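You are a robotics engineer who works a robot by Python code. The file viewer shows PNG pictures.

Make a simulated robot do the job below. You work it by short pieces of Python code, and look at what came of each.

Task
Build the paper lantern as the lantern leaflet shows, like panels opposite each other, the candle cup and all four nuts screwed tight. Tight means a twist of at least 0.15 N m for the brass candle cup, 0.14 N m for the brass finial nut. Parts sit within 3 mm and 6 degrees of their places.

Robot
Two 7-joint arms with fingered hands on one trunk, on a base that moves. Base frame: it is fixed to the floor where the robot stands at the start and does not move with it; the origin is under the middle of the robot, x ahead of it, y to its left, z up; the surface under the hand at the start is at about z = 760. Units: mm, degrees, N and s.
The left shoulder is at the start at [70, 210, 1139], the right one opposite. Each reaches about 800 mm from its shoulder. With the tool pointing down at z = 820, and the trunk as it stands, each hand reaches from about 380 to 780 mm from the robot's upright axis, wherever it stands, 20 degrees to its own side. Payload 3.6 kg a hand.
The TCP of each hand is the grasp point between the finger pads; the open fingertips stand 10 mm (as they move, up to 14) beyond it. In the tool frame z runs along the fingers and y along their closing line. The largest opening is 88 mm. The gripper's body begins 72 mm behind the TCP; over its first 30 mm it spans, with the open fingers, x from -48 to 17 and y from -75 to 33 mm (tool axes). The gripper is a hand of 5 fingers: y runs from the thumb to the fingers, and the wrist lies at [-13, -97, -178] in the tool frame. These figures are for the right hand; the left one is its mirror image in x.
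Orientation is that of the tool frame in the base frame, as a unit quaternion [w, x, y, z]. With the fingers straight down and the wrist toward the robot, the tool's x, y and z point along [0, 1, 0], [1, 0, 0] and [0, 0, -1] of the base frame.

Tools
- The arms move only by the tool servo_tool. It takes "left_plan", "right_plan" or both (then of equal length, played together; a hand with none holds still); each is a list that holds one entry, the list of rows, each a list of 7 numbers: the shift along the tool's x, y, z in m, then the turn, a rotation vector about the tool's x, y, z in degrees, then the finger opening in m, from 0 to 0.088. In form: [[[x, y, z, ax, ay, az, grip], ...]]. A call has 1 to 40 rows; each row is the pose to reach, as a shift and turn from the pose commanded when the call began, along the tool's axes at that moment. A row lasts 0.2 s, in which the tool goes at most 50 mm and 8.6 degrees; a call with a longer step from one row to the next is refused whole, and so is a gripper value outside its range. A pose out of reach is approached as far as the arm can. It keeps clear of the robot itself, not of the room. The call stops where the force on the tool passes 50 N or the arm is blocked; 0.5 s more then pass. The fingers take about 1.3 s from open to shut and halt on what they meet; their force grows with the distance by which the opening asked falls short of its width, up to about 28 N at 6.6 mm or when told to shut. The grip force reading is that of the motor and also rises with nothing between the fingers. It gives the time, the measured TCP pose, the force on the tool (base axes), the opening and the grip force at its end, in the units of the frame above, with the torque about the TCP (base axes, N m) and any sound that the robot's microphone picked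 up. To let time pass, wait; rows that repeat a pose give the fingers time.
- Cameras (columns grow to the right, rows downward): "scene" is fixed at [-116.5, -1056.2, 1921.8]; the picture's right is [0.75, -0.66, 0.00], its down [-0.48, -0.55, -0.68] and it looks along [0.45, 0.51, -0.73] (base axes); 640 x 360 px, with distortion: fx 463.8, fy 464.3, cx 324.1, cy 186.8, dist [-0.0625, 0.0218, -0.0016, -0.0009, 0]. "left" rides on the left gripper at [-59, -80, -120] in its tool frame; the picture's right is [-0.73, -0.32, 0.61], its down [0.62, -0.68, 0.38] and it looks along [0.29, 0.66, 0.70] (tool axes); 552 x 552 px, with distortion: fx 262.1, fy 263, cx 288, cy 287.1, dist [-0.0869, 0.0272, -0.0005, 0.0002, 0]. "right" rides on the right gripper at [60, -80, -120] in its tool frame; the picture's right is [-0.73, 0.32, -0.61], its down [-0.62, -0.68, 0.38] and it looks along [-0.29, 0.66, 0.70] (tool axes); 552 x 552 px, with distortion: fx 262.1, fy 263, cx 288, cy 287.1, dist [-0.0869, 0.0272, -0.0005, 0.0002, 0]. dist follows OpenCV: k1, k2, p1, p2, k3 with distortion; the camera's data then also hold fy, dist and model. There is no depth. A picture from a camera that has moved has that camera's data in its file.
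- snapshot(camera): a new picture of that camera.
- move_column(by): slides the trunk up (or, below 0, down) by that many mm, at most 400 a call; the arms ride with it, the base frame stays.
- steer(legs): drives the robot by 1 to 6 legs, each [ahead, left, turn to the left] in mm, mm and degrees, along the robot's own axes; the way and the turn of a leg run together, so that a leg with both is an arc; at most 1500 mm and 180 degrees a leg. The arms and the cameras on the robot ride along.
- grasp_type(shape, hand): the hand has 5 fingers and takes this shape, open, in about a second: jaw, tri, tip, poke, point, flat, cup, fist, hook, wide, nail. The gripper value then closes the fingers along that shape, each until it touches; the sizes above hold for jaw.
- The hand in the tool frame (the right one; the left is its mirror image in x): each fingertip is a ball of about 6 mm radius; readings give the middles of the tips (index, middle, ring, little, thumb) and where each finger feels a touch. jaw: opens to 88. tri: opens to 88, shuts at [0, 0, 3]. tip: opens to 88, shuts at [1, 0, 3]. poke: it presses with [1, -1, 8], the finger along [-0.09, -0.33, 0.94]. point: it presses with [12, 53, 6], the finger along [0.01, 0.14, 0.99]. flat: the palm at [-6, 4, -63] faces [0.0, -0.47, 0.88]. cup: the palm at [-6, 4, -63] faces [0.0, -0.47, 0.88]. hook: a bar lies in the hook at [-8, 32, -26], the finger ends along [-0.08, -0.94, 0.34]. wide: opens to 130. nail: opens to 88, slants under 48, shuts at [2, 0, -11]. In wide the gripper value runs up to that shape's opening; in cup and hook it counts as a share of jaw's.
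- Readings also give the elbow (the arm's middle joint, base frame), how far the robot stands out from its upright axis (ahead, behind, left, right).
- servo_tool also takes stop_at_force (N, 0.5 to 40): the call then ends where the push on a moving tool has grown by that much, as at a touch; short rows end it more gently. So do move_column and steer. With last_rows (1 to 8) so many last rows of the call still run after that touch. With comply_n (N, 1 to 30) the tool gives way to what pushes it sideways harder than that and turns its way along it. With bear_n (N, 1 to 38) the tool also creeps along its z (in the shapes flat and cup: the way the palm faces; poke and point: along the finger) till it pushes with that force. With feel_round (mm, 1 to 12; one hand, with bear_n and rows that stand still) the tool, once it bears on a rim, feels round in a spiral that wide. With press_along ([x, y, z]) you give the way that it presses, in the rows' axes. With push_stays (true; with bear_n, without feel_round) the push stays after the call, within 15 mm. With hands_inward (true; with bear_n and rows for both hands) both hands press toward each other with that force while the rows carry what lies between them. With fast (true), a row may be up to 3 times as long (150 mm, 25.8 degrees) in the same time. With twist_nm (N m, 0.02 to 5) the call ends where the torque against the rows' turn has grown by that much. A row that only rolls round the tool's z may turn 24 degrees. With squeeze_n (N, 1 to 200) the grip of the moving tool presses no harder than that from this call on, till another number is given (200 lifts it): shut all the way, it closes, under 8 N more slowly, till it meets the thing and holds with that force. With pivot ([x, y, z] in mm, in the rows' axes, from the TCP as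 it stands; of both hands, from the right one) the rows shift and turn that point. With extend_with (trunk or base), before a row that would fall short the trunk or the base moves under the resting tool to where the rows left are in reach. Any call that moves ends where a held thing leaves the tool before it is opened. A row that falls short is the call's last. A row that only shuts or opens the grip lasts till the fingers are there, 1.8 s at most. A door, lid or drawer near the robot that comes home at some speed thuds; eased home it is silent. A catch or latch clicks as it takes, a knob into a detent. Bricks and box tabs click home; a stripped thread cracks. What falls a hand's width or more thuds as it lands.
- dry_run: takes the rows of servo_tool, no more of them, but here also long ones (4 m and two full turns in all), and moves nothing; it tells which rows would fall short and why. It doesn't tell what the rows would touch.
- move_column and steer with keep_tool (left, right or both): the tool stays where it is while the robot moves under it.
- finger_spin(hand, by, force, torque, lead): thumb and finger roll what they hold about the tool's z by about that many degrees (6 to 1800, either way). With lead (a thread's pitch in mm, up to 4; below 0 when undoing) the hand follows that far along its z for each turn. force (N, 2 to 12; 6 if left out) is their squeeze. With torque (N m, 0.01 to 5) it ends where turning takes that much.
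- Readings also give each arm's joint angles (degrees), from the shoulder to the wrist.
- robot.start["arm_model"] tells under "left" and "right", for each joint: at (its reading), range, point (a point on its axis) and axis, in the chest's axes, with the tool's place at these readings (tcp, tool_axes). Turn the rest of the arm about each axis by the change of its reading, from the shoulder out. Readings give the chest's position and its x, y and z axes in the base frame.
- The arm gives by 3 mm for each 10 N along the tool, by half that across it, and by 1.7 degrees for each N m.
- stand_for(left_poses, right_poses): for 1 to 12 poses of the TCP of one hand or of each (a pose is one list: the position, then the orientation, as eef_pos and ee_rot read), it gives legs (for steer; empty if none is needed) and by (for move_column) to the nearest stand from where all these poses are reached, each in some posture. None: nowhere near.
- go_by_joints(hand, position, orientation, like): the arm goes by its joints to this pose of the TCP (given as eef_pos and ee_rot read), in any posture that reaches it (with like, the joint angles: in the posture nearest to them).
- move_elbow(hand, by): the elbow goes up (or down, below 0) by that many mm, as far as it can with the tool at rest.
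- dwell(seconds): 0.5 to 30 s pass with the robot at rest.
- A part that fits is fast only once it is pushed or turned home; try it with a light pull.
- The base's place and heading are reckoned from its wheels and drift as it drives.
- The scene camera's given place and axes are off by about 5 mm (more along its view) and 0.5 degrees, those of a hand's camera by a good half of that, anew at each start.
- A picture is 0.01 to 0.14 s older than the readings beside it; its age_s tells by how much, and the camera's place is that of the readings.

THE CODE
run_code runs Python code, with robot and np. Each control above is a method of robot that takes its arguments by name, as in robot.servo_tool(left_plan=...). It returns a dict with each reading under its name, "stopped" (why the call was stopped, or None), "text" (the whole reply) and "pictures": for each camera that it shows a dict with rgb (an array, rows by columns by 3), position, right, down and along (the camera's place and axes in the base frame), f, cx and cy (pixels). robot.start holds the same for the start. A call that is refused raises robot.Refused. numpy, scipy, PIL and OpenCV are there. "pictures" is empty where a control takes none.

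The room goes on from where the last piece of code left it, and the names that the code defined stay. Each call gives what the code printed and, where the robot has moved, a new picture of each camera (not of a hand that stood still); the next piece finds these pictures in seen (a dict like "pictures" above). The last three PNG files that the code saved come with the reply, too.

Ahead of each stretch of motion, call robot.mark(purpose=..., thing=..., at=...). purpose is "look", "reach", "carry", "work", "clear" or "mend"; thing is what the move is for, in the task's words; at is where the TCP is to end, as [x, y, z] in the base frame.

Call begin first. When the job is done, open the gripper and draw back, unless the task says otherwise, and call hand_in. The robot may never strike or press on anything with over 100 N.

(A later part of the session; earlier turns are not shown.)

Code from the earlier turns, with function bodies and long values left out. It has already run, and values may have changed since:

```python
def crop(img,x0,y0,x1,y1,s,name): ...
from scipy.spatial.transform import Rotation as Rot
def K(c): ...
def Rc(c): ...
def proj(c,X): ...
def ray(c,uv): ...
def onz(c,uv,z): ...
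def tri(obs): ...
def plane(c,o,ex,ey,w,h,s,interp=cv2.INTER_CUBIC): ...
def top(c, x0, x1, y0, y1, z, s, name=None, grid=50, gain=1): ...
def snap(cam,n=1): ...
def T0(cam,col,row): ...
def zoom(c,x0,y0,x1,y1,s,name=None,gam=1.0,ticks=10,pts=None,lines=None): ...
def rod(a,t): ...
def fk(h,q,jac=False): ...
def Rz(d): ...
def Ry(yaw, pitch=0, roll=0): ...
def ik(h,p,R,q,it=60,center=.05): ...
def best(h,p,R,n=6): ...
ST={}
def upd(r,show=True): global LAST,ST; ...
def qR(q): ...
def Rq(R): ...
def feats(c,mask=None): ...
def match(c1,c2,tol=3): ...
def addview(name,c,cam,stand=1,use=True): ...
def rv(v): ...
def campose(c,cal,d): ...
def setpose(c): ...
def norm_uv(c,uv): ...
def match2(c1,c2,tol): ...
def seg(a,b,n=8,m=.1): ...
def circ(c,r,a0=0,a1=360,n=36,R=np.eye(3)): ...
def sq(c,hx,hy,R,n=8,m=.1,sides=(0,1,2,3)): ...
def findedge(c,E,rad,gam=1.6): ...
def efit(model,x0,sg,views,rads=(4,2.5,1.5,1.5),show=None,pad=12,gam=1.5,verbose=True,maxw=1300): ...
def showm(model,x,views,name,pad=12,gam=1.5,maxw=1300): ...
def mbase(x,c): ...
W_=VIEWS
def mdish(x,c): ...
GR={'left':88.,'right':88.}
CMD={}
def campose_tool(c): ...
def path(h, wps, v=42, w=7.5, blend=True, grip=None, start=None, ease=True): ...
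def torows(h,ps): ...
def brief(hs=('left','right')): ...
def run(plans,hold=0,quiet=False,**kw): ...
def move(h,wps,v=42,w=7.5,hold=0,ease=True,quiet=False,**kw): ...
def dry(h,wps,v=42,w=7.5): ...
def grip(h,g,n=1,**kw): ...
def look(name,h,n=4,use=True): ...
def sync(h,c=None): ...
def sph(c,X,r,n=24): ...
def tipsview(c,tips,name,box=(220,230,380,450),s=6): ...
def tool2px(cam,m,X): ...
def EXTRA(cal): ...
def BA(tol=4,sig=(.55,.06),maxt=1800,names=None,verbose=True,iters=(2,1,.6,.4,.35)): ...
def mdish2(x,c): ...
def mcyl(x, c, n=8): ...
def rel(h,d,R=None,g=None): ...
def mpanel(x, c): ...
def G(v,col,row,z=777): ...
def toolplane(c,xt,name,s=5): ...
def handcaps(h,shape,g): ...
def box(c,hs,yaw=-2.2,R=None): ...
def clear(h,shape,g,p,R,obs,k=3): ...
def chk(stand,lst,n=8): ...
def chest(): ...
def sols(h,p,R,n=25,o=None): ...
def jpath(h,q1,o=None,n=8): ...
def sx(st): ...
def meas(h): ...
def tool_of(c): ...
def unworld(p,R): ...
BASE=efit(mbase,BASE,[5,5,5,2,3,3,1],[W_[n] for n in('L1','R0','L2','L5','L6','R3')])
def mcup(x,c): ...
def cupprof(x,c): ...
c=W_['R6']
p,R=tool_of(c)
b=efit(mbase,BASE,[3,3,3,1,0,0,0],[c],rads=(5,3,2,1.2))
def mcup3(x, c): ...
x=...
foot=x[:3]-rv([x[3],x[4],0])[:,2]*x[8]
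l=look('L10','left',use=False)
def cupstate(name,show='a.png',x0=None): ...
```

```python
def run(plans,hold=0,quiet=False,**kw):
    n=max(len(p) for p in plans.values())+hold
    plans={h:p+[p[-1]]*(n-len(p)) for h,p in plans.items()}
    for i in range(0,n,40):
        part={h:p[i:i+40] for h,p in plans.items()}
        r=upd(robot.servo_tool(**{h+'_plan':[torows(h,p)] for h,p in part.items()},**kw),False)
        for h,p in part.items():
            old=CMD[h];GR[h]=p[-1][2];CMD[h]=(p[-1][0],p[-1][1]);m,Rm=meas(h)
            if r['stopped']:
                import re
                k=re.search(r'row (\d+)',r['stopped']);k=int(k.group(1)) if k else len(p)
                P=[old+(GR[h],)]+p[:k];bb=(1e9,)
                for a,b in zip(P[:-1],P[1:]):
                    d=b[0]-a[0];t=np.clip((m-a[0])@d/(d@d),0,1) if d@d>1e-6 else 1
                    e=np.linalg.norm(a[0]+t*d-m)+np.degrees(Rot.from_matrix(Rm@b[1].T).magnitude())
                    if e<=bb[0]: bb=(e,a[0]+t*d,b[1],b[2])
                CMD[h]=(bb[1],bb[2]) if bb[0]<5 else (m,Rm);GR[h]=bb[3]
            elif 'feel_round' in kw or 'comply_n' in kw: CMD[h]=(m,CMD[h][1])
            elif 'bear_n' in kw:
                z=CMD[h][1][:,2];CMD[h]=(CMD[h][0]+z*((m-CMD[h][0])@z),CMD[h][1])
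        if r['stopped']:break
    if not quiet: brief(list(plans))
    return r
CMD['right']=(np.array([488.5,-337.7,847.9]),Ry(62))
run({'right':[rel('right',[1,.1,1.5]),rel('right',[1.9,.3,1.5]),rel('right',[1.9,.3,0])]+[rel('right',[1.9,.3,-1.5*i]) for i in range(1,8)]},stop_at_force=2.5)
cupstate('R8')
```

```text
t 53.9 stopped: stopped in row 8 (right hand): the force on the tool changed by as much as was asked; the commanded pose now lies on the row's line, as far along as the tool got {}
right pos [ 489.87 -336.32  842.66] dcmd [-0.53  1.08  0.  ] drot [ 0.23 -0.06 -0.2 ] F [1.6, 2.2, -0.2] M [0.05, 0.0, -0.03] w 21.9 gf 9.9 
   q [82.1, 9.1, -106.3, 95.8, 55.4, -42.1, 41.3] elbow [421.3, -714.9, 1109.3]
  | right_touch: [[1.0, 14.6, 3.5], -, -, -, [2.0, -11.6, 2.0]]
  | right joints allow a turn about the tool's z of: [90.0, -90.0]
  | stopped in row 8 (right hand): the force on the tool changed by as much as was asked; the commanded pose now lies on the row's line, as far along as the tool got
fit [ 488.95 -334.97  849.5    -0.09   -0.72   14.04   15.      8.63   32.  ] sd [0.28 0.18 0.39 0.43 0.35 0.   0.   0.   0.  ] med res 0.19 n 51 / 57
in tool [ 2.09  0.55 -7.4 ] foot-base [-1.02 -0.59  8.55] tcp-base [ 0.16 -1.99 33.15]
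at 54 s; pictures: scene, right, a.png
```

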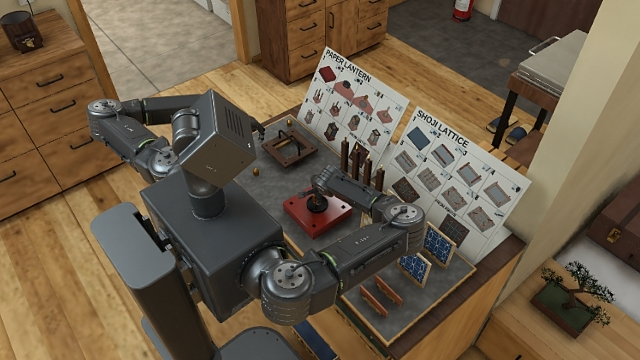

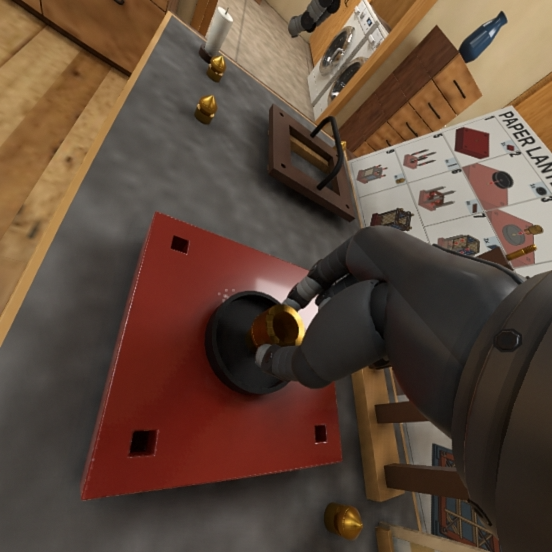

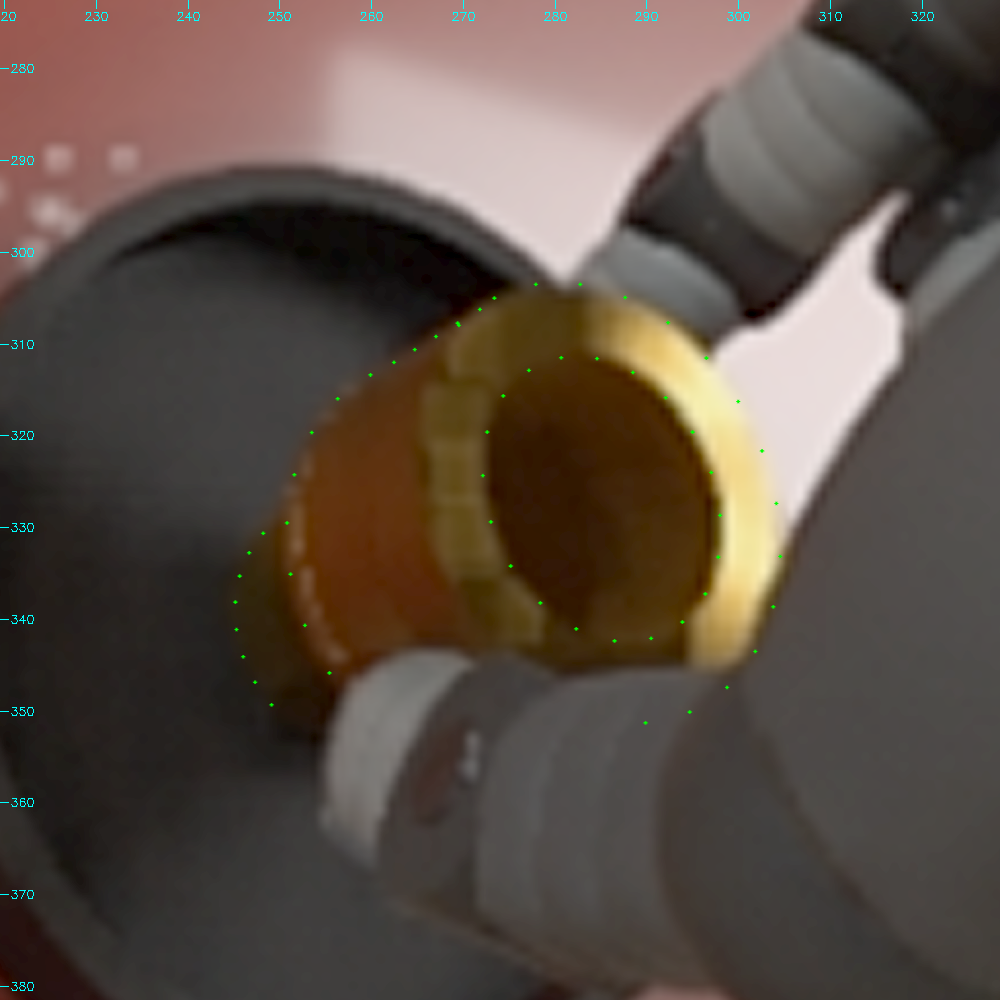

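```python
run({'right':[rel('right',[.4,.9,0])]*2+[rel('right',[.4,.9,-1.0*i]) for i in range(1,8)]},stop_at_force=4)
cupstate('R9')
```

```text
t 55.9 stopped: stopped in row 8 (right hand): the force on the tool changed by as much as was asked; the commanded pose now lies on the row's line, as far along as the tool got {}
right pos [ 490.67 -337.12  842.16] dcmd [ 0.12 -0.05 -0.5 ] drot [ 0.23 -0.06 -0.2 ] F [-1.3, -1.1, 1.0] M [-0.03, -0.02, -0.01] w 22.5 gf 9.9 
   q [81.9, 8.8, -106.2, 95.4, 55.6, -42.2, 41.0] elbow [424.4, -706.1, 1110.2]
  | right_touch: [[0.8, 14.4, 2.9], -, -, -, [1.0, -13.8, 2.4]]
  | right joints allow a turn about the tool's z of: [90.0, -90.0]
  | stopped in row 8 (right hand): the force on the tool changed by as much as was asked; the commanded pose now lies on the row's line, as far along as the tool got
fit [ 488.81 -335.47  850.03    0.69   -0.45   14.04   15.      8.63   32.  ] sd [0.32 0.19 0.46 0.48 0.32 0.   0.   0.   0.  ] med res 0.25 n 50 / 57
in tool [ 2.18 -0.3  -7.68] foot-base [-1.1  -0.2   8.55] tcp-base [ 0.7  -1.33 32.86]
at 56 s; pictures: scene, a.png
```

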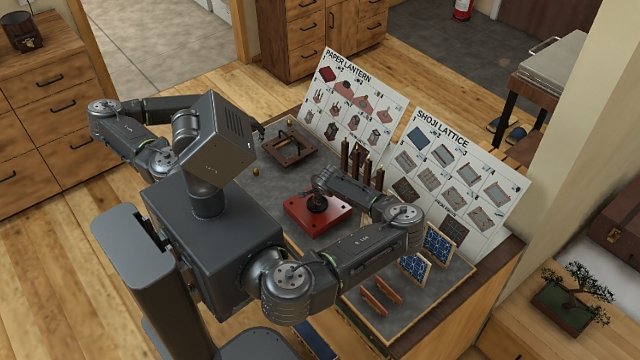

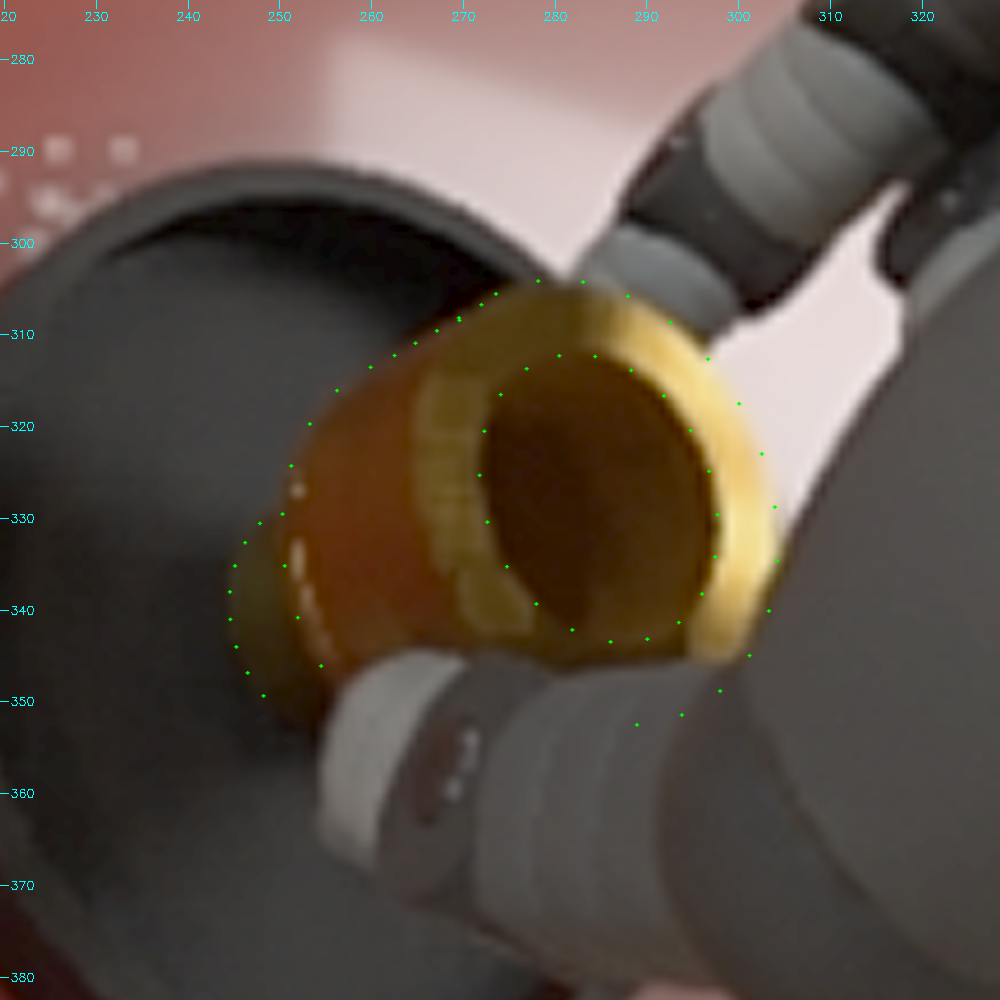

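```python
upd(robot.finger_spin(hand='right',by=720,force=6,torque=0.21,lead=1.0),False);brief('right');print(ST['right_fingertips'])
cupstate('R10',x0=np.array([-1,-.3,38.5]))
```

```text
t 93.8 stopped: None {}
right pos [ 489.87 -336.62  839.96] dcmd [-0.68  0.45 -2.7 ] drot [ 0.23 -0.06 -0.2 ] F [0.2, -1.4, -0.2] M [-0.01, 0.01, -0.01] w 26.6 gf 0.0 
   q [81.6, 8.8, -106.3, 95.3, 55.2, -42.1, 41.1] elbow [421.7, -711.4, 1103.2]
  | fingers rolled: 723.0
  | strokes: 19
[[9.3, 18.1, 3.8], [-7.2, -3.3, -42.9], [-20.4, -4.8, -50.7], [-30.8, -5.7, -55.0], [-7.3, -19.0, 2.7]]
fit [ 488.16 -336.92  847.58    0.22   -0.4    14.04   15.      8.63   32.  ] sd [0.38 0.24 0.55 0.4  0.29 0.   0.   0.   0.  ] med res 0.27 n 53 / 57
in tool [ 1.84 -0.12 -7.16] foot-base [-1.23 -0.53  5.77] tcp-base [ 0.22 -1.39 30.61]
at 94 s; pictures: scene, right, a.png
```

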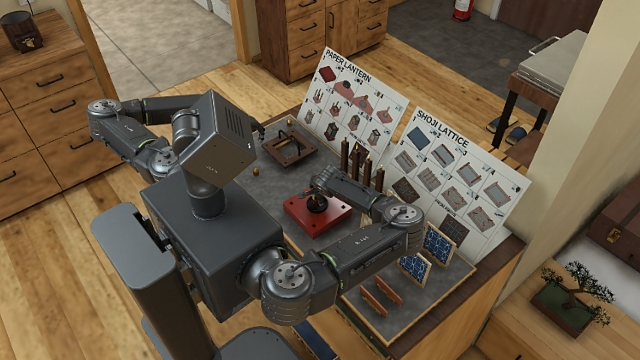

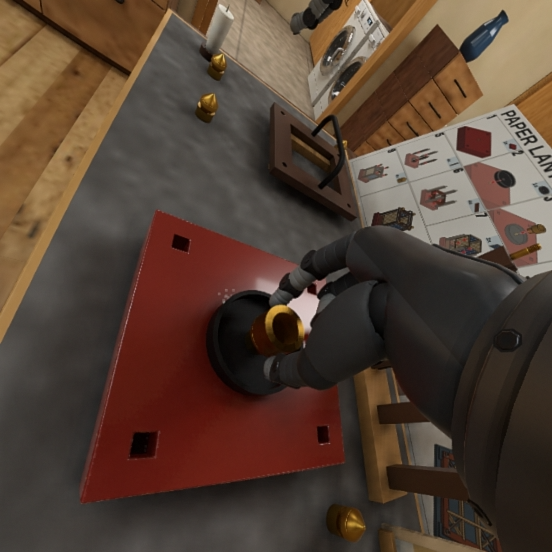

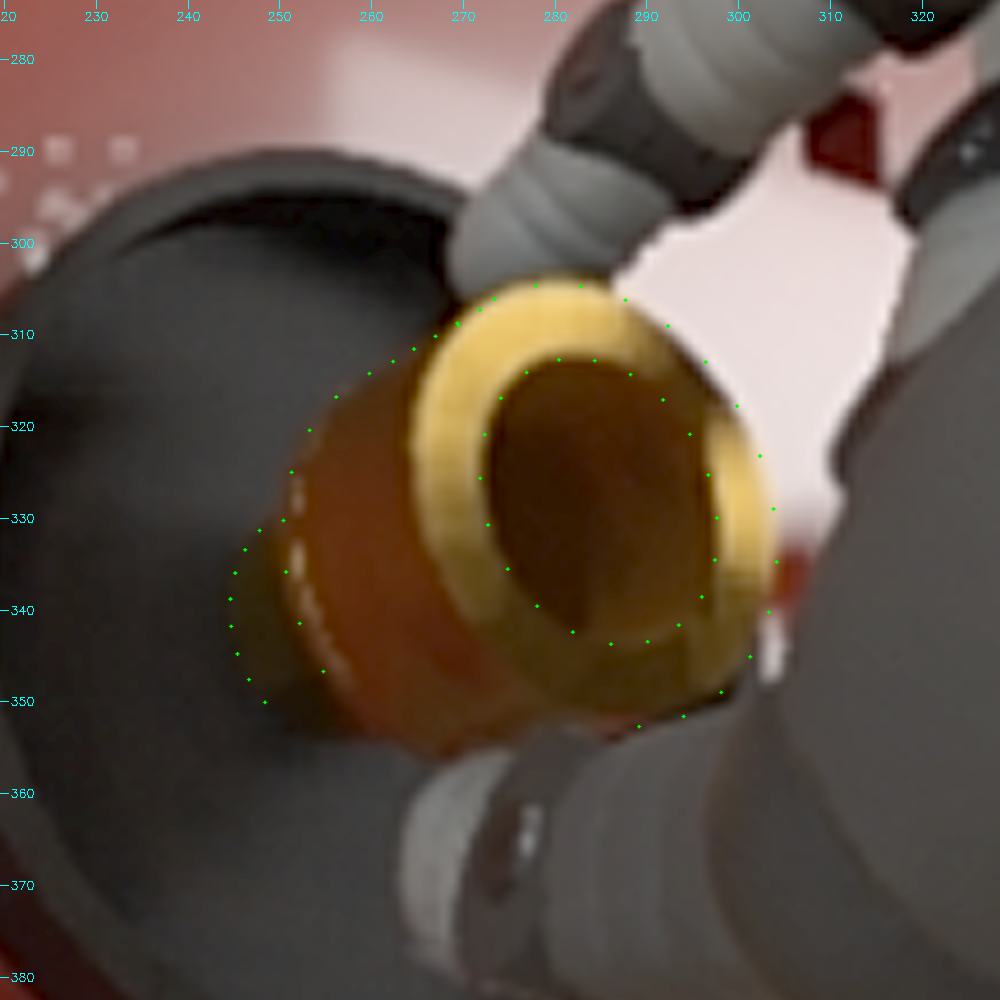

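```python
upd(robot.finger_spin(hand='right',by=1130,force=6,torque=0.21,lead=1.2),False);brief('right');print(ST['right_fingertips'])
cupstate('R11',x0=np.array([-1,-.3,35.5]))
```

```text
t 153.9 stopped: the grip shut on nothing {}
right pos [ 478.37 -338.4   836.46] dcmd [-12.18  -1.34  -6.2 ] drot [-1.31  0.56 45.42] F [-2.8, -1.6, 0.8] M [-0.01, 0.01, -0.02] w 0.0 gf 8.7 
   q [79.3, 5.4, -101.6, 78.8, 106.8, -47.3, -44.3] elbow [420.3, -692.4, 1094.2]
  | left_mean force: [0.01, -0.1, 0.04]
  | right_mean force: [-2.62, -1.99, 0.1]
  | fingers rolled: 562.0
  | strokes: 14
  | stopped: the grip shut on nothing
[[2.3, 1.1, 3.4], [-7.5, -3.0, -43.9], [-21.0, -5.0, -51.5], [-31.4, -6.1, -55.9], [3.0, -4.2, 3.0]]
fit [ 485.35 -338.42  845.05    7.37   -4.76   14.04   15.      8.63   32.  ] sd [0.18 0.64 0.73 1.7  0.5  0.   0.   0.   0.  ] med res 0.27 n 22 / 57
in tool [-4.57 -2.44 -8.15] foot-base [1.01 2.97 4.29] tcp-base [-6.72 -0.38 27.73]
at 154 s; pictures: scene, right, a.png
```

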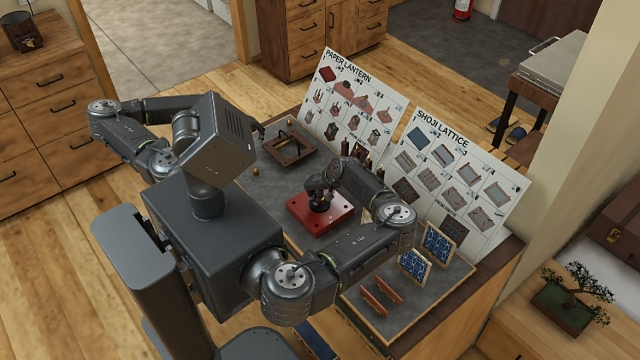

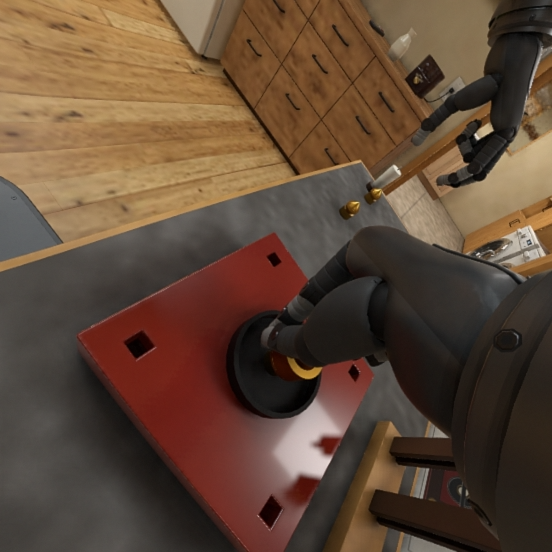

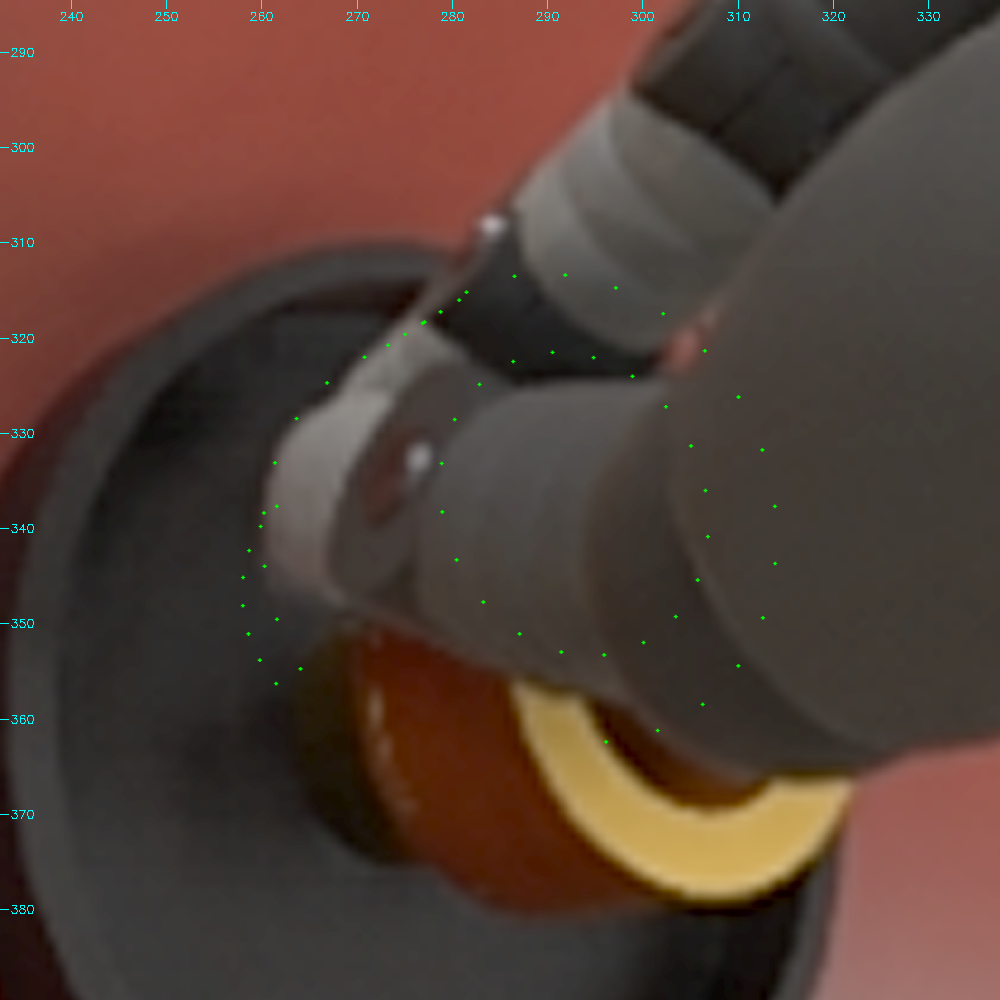

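```python
c=W_['R11'];s5=addview('Sc5',snap('scene',8),'scene',use=False);l=look('L11','left',use=False)
for uv in [(274.5,259.5),(139,345),(270.5,512),(354.5,373)]: print(onz(c,uv,808.8))
H=np.array([onz(c,uv,808.8) for uv in [(274.5,259.5),(139,345),(270.5,512),(354.5,373)]])
d=H[2]+H[3]-H[0]-H[1];yaw=np.degrees(np.arctan2(d[1],d[0]));print(H.mean(0),yaw)
B2=efit(mbase,np.r_[H.mean(0),yaw,BASE[4:]],[3,3,3,2,0,0,0],[c],show='a.png')
efit(mbase,B2,[3,3,0,2,0,0,0],[s5],show='b.png')
print(tool_of(c)[0])
```

```text
[ 442.12 -276.53  808.8 ]
[ 437.32 -393.85  808.8 ]
[ 553.99 -398.39  808.8 ]
[ 559.11 -281.02  808.8 ]
[ 498.14 -337.45  808.8 ] -2.2140161239029927
fit [ 497.14 -337.79  809.58   -2.25   77.88   58.11    5.2 ] sd [0.05 0.05 0.09 0.04 0.   0.   0.  ] med res 0.20 n 95 / 104
fit [ 496.58 -340.08  809.58   -1.94   77.88   58.11    5.2 ] sd [0.21 0.2  0.   0.16 0.   0.   0.  ] med res 0.08 n 96 / 104
[ 480.26 -337.68  836.87]
at 154 s; pictures: a.png, b.png
```

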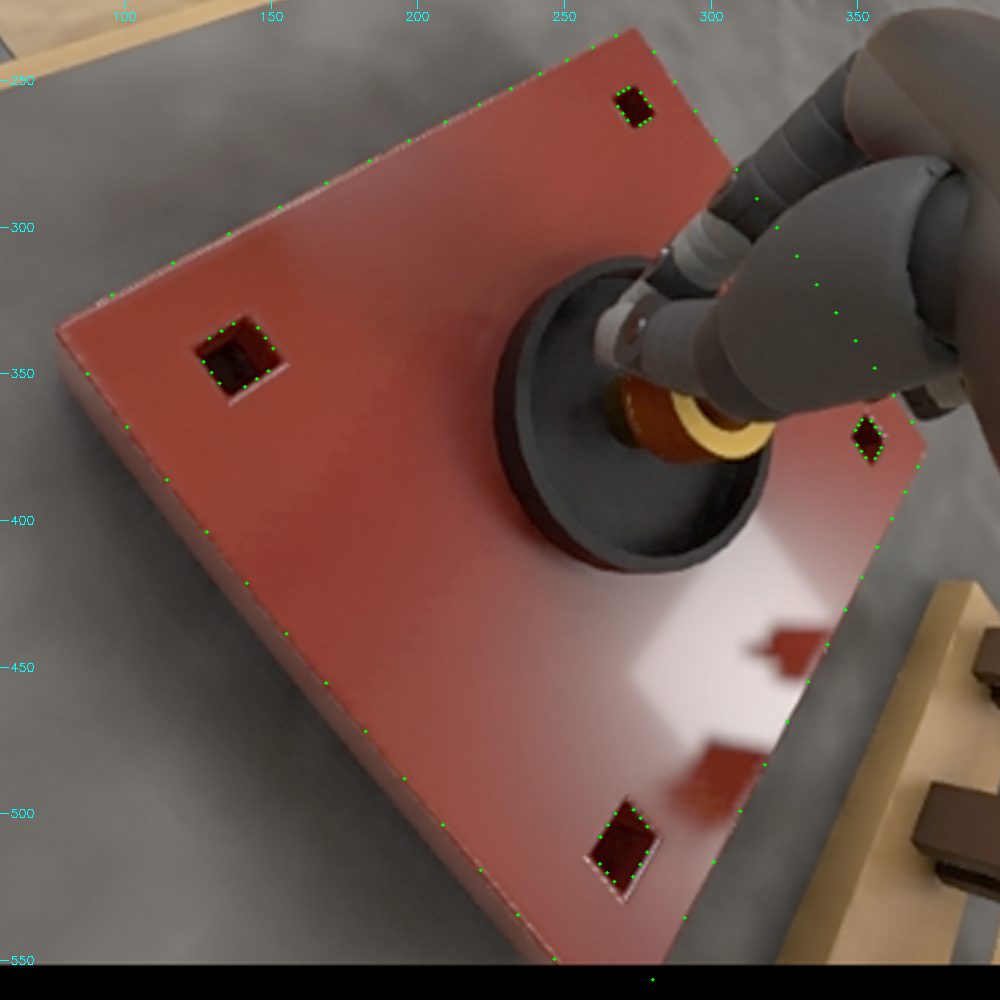

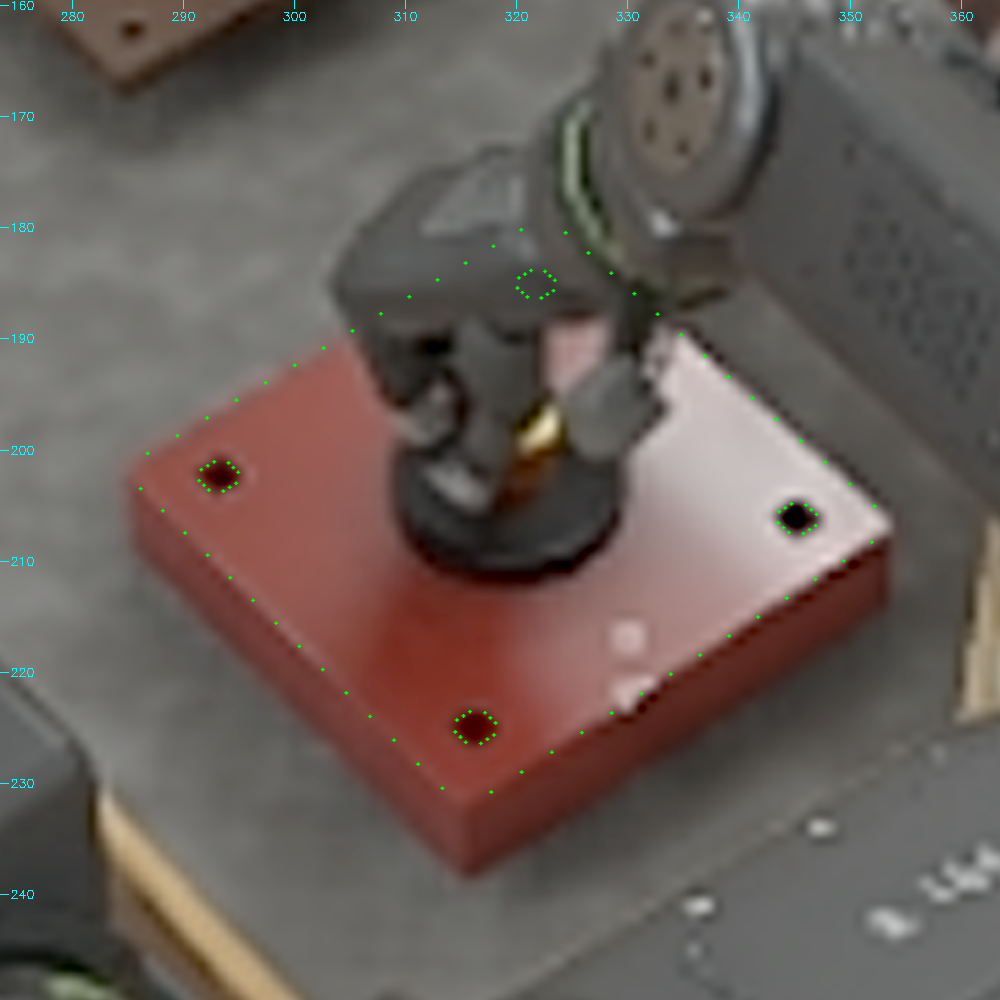

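```python
BASE=np.r_[B2[0]-.2,B2[1]-.6,808.7,B2[3:]]
robot.mark(purpose='mend',thing='candle cup',at=[497,-339,836])
CMD['right']=(np.array([479.3,-338,836.6]),meas('right')[1]);GR['right']=0
R1_=Ry(100)
run({'right':[rel('right',[-3,-1,2],g=8),rel('right',[-3,-1,14],g=25),(np.array([484,-339,860.]),Ry(104),42),(np.array([497,-340,862.]),R1_,44),(np.array([497,-340,862.]),R1_,44)]})
upd(robot.grasp_type(shape='tri',hand='right'),False);GR['right']=88;print(ST['right_fingertips'])
def cupstate(name,h='right',show='a.png',z=35.5):
    c=look(name,h,use=False);p,R=tool_of(c)
    b=efit(mbase,BASE,[3,3,3,1,0,0,0],[c],rads=(5,3,2,1.2),verbose=True)
    x=efit(mcup3,np.r_[b[:3]+[0,0,z],0,0,14.04,15,8.63,32],[.2,.2,2,0,0,0,0,0,0],[c],rads=(3,2,1.2),show=show,pad=25,gam=1.6)
    print('cup top in tool',R.T@(x[:3]-p),'top-base',x[:3]-b[:3],'tcp-base',p-b[:3]);return p,R,b,x
p,R,b,x=cupstate('R12')
```

```text
t 155.6 stopped: None {}
right pos [ 497.66 -339.93  861.86] dcmd [ 0.66  0.07 -0.14] drot [ 0.27 -0.44  0.25] F [0.9, -0.4, 0.4] M [0.0, 0.01, 0.02] w 42.6 gf 0.0 
   q [81.7, 7.8, -100.6, 81.1, 104.7, -44.5, -36.3] elbow [422.4, -705.7, 1104.2]
  | right joints allow a turn about the tool's z of: [20.0, -50.0]
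[[6.7, 48.0, 2.2], [-7.4, 44.5, 3.3], [-20.9, -6.3, -45.9], [-31.1, -7.2, -53.1], [0.4, -49.1, 0.7]]
fit [ 496.07 -337.12  809.66   -2.2    77.88   58.11    5.2 ] sd [0.05 0.06 0.11 0.04 0.   0.   0.  ] med res 0.22 n 84 / 104
fit [ 496.13 -337.5   845.01    0.      0.     14.04   15.      8.63   32.  ] sd [0.11 0.17 0.26 0.   0.   0.   0.   0.   0.  ] med res 0.27 n 55 / 57
cup top in tool [ 1.3   1.54 16.35] top-base [ 0.06 -0.38 35.35] tcp-base [ 1.52 -1.75 51.7 ]
at 157 s; pictures: scene, right, a.png
```

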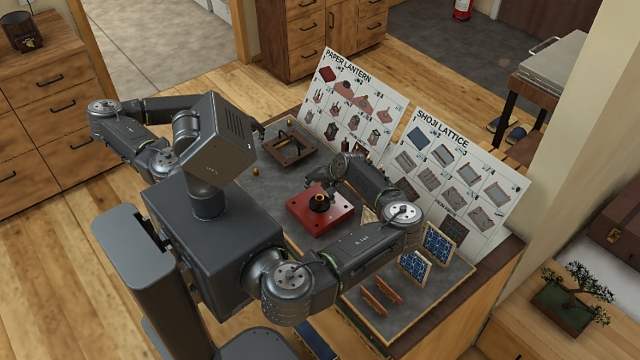

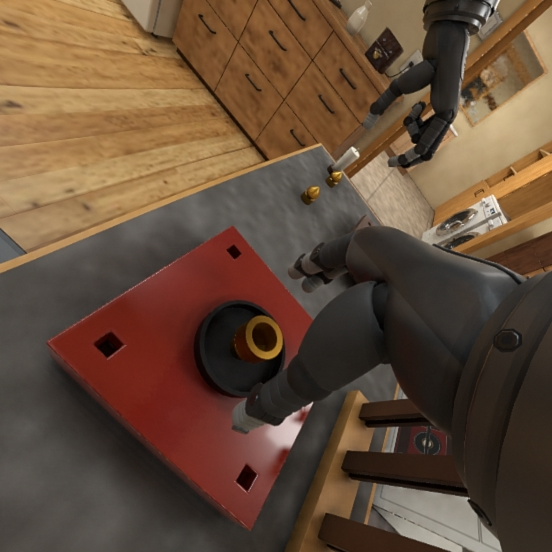

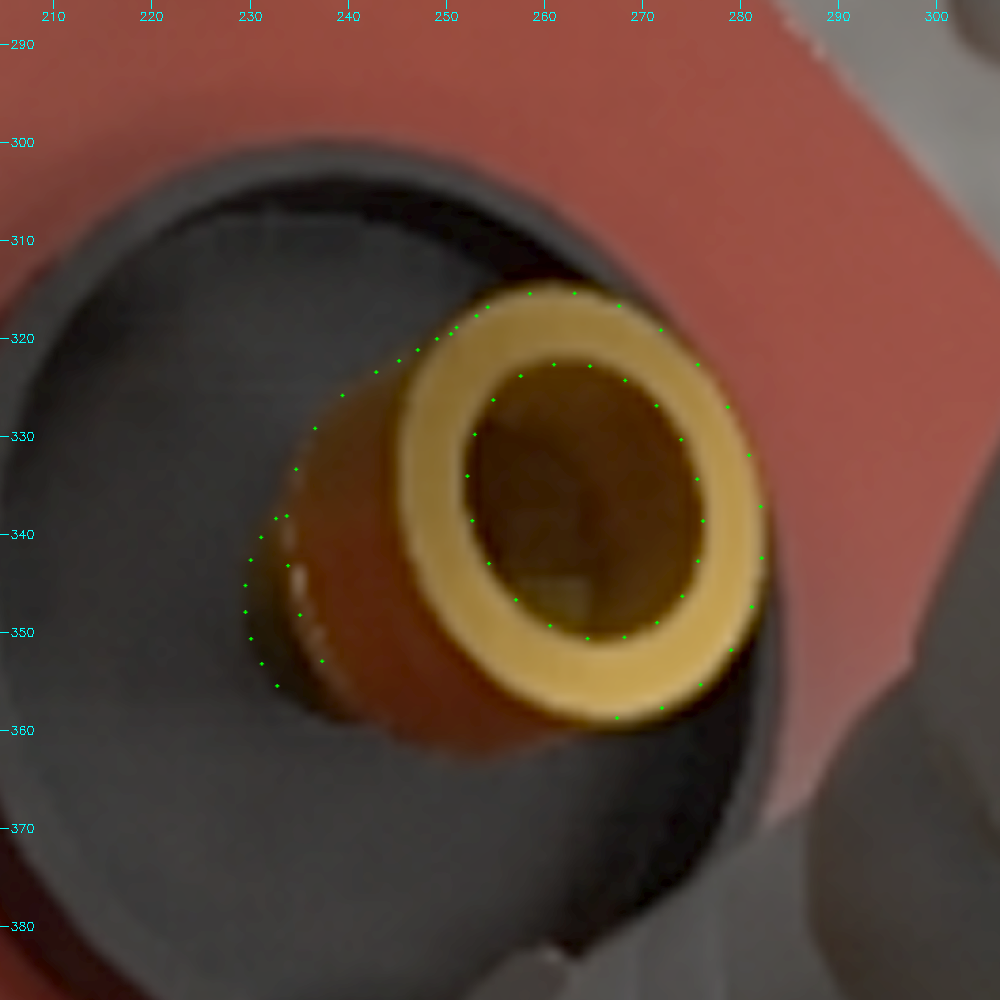

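```python
robot.mark(purpose='work',thing='candle cup',at=[496,-339,839])
run({'right':[rel('right',[-.5,0,-4],g=70),rel('right',[-.9,0,-10],g=54),rel('right',[-.9,0,-17],g=42),rel('right',[-.9,0,-21.5],g=36),rel('right',[-.9,0,-21.5],g=36)]},quiet=True)
grip('right',10,n=2,squeeze_n=8)
print(ST['right_fingertips'])
p,R,b,x=cupstate('R13')
```

```text
t 161.4 stopped: None {}
right pos [ 496.76 -341.03  840.26] dcmd [ 0.66 -1.03 -0.24] drot [ 0.26 -0.33  0.14] F [-2.2, 0.7, 0.6] M [-0.01, 0.01, 0.0] w 22.6 gf 7.9 
   q [79.3, 7.5, -101.2, 79.9, 103.5, -43.4, -37.5] elbow [418.2, -701.1, 1095.5]
  | left_mean force: [0.07, 0.11, 0.02]
  | right_mean force: [-0.59, 0.5, -0.06]
  | right_touch: [[4.8, 12.9, 2.7], [-6.5, 14.0, 2.9], -, -, [-0.6, -12.4, 2.0]]
  | right joints allow a turn about the tool's z of: [10.0, -50.0]
[[6.6, 17.6, 3.8], [-7.0, 18.7, 2.7], [-20.9, -5.3, -53.8], [-31.2, -6.5, -58.3], [0.9, -16.3, 2.2]]
fit [ 496.4  -337.89  809.83   -2.09   77.88   58.11    5.2 ] sd [0.04 0.05 0.09 0.04 0.   0.   0.  ] med res 0.16 n 82 / 104
fit [ 496.23 -338.11  844.86    0.      0.     14.04   15.      8.63   32.  ] sd [0.1  0.17 0.24 0.   0.   0.   0.   0.   0.  ] med res 0.34 n 53 / 57
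cup top in tool [-0.34  2.05 -3.94] top-base [-0.18 -0.22 35.03] tcp-base [-0.13 -2.29 31.09]
at 161 s; pictures: scene, right, a.png
```

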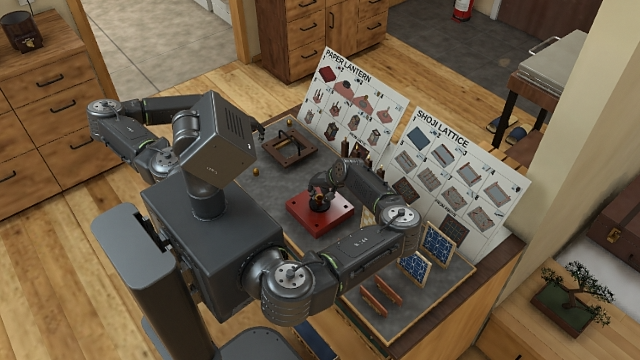

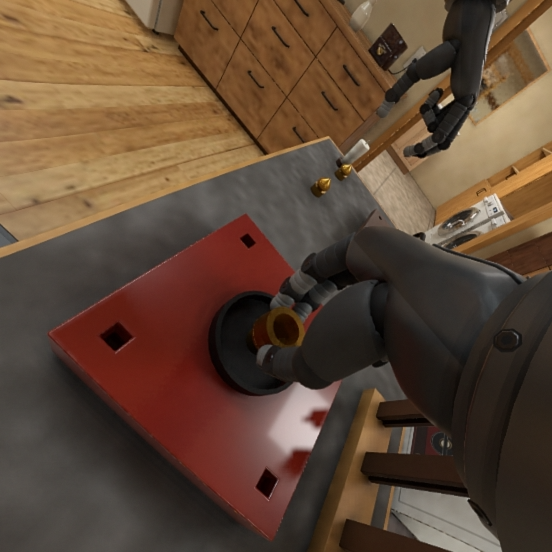

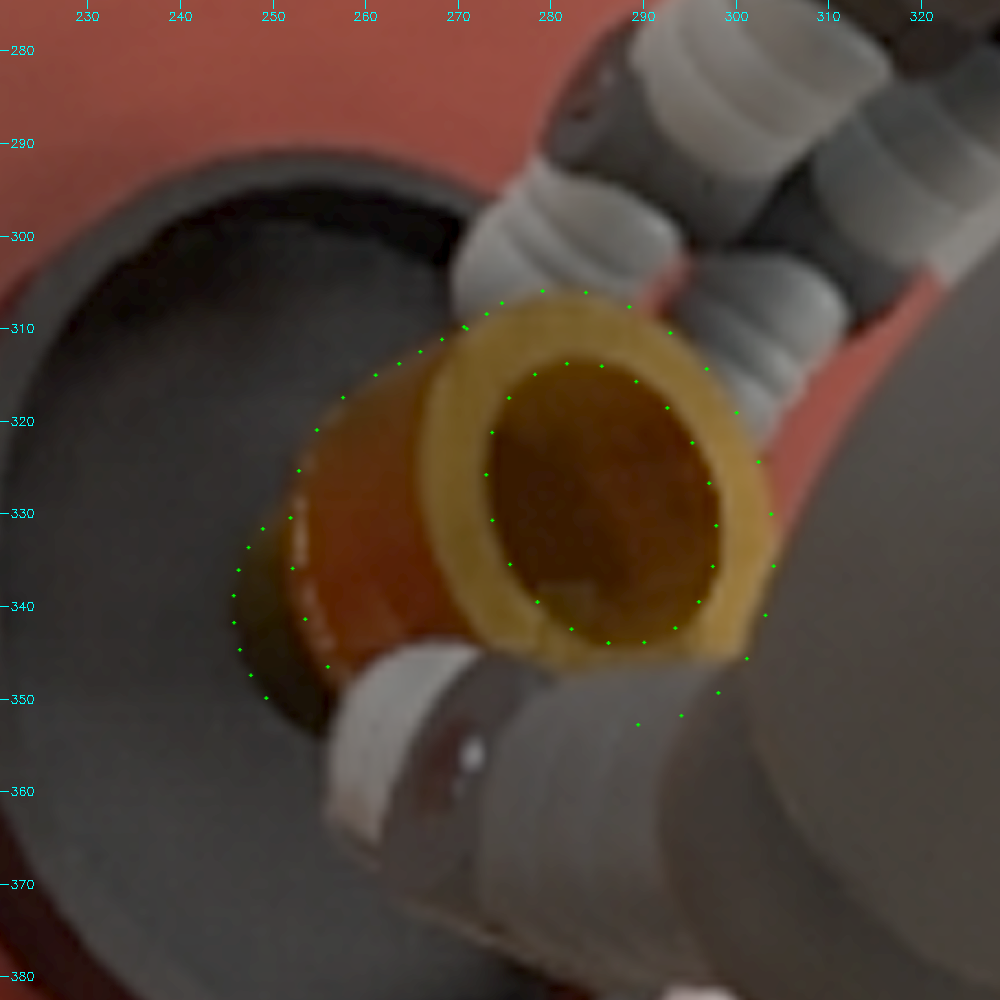

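```python
def twist(h,deg,step,piv,nm,dz=0,**kw):
    p0,Ra=CMD[h];c0=p0+Ra@np.array(piv);n=int(np.ceil(abs(deg)/step));ps=[]
    for i in range(1,n+1):
        Q=Rz(-deg*i/n);ps.append((c0+Q@(p0-c0)+[0,0,dz*i/n],Q@Ra,GR[h]))
    r=run({h:ps},twist_nm=nm,**kw)
    m,Rm=meas(h);a=-np.degrees(Rot.from_matrix(Rm@Ra.T).as_rotvec()[2]);print('turned',round(a,1))
    if r['stopped']:
        Q=Rz(-a);CMD[h]=(c0+Q@(p0-c0)+[0,0,dz*a/deg],Q@Ra)
    return r
run({'right':[rel('right',[0,0,-.7])]*2},squeeze_n=20)
twist('right',50,1.5,[-.4,1.4,0],0.21)
print(ST['right_fingertips'])
p,R,b,x=cupstate('R14')
```

```text
t 162.1 stopped: None {}
right pos [ 497.16 -340.93  840.16] dcmd [ 1.06 -0.93  0.36] drot [ 0.37 -0.21  0.14] F [-1.3, 0.0, 0.2] M [0.0, 0.01, -0.02] w 19.5 gf 19.8 
   q [79.3, 7.5, -101.2, 79.7, 103.5, -43.4, -37.5] elbow [418.2, -701.1, 1095.5]
  | right_touch: [[7.3, 12.9, 3.2], [-5.7, 13.7, 3.1], -, -, [0.9, -11.7, 2.4]]
  | right joints allow a turn about the tool's z of: [10.0, -50.0]
t 166.0 stopped: stopped in row 13 (right hand): the torque grew by the amount asked; the commanded pose is now the measured one {}
right pos [ 495.07 -338.83  841.36] dcmd [-0.6   1.06  1.56] drot [ 0.1  -0.24  0.35] F [-1.1, -1.0, -0.8] M [0.01, 0.05, 0.21] w 17.6 gf 19.8 
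   q [86.2, 8.0, -110.5, 88.4, 87.3, -31.6, -1.6] elbow [426.1, -706.5, 1121.8]
  | right_touch: [[6.4, 13.2, 2.7], [-5.5, 12.5, 5.4], -, -, [-1.4, -11.3, 2.5]]
  | right joints allow a turn about the tool's z of: [0.0, -70.0]
  | stopped in row 13 (right hand): the torque grew by the amount asked; the commanded pose is now the measured one
turned 17.3
[[8.4, 15.3, 2.7], [-7.6, 16.0, 3.2], [-21.4, -4.0, -55.1], [-30.7, -3.7, -59.5], [-1.6, -15.5, 2.2]]
fit [ 495.94 -338.48  810.17   -2.08   77.88   58.11    5.2 ] sd [0.05 0.06 0.12 0.05 0.   0.   0.  ] med res 0.26 n 81 / 104
fit [ 495.87 -338.72  845.51    0.      0.     14.04   15.      8.63   32.  ] sd [0.13 0.15 0.23 0.   0.   0.   0.   0.   0.  ] med res 0.34 n 52 / 57
cup top in tool [-1.05  1.48 -4.24] top-base [-0.06 -0.23 35.34] tcp-base [-1.29 -1.56 31.09]
at 166 s; pictures: scene, right, a.png
```

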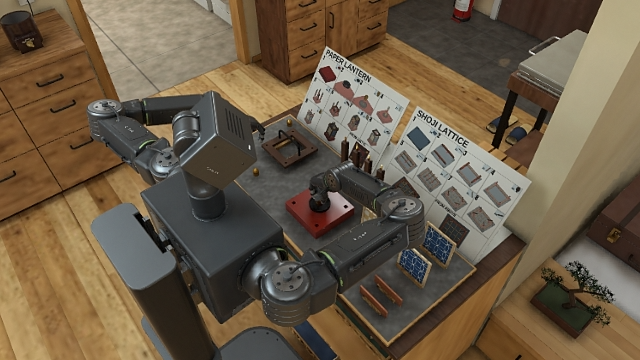

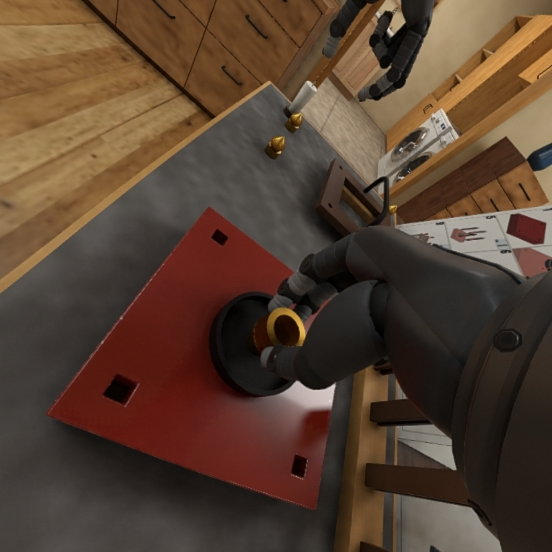

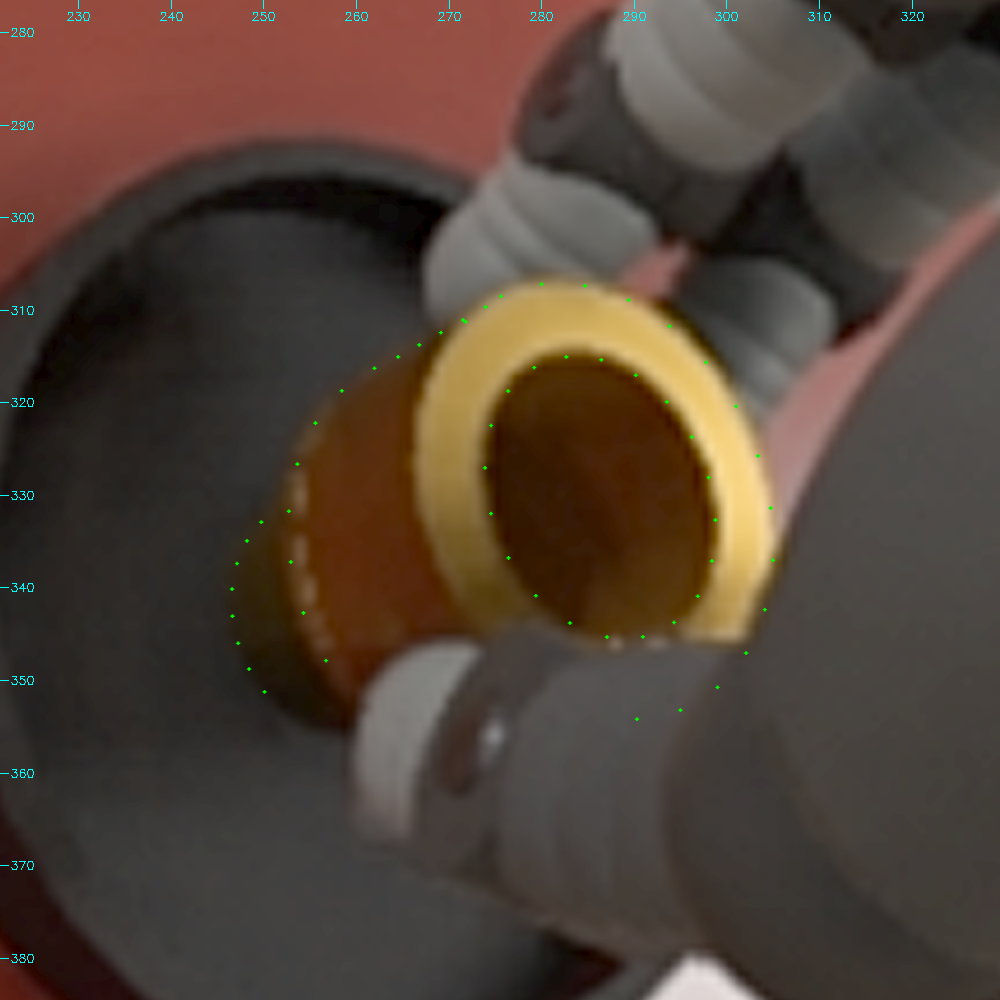

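```python
robot.mark(purpose='clear',thing='candle cup',at=[540,-520,1010])
grip('right',42,quiet=True,squeeze_n=200)
move('right',[rel('right',[0,0,40],g=44),([515,-400,950],Ry(60),44),([545,-500,1015],Ry(25),44)],v=38)
look('R15','right')
def mcandle(x,c):
    a=np.degrees(np.arctan2(c['position'][1]-x[1],c['position'][0]-x[0]));u=Rz(a)@[0,1,0]
    return np.vstack([seg(np.r_[x[:2],x[2]-40]+s*x[3]*u,np.r_[x[:2],x[2]-2]+s*x[3]*u,10,.05) for s in(-1,1)]+[circ(x[:3],x[3],a+110,a+250,8)])
CAN=efit(mcandle,[436,76.4,830,8.5],[3,3,3,1],[W_[n] for n in('L9','L1','R6','L0')],show='a.png',pad=25,gam=1)
```

```text
t 170.3 stopped: None {}
right pos [ 542.44 -499.5  1014.95] dcmd [-2.56  0.5  -0.05] drot [ 0.46 -0.57  0.09] F [-0.5, 0.6, -0.4] M [0.07, 0.0, 0.06] w 42.7 gf 0.0 
   q [111.6, 32.9, -107.3, 116.3, 68.8, -58.5, 68.0] elbow [376.5, -834.1, 1248.4]
  | right joints allow a turn about the tool's z of: [100.0, -110.0]
fit [435.44  75.85 831.2   10.24] sd [0.1  0.27 0.25 0.09] med res 0.37 n 109 / 112
at 170 s; pictures: scene, right, a.png
```

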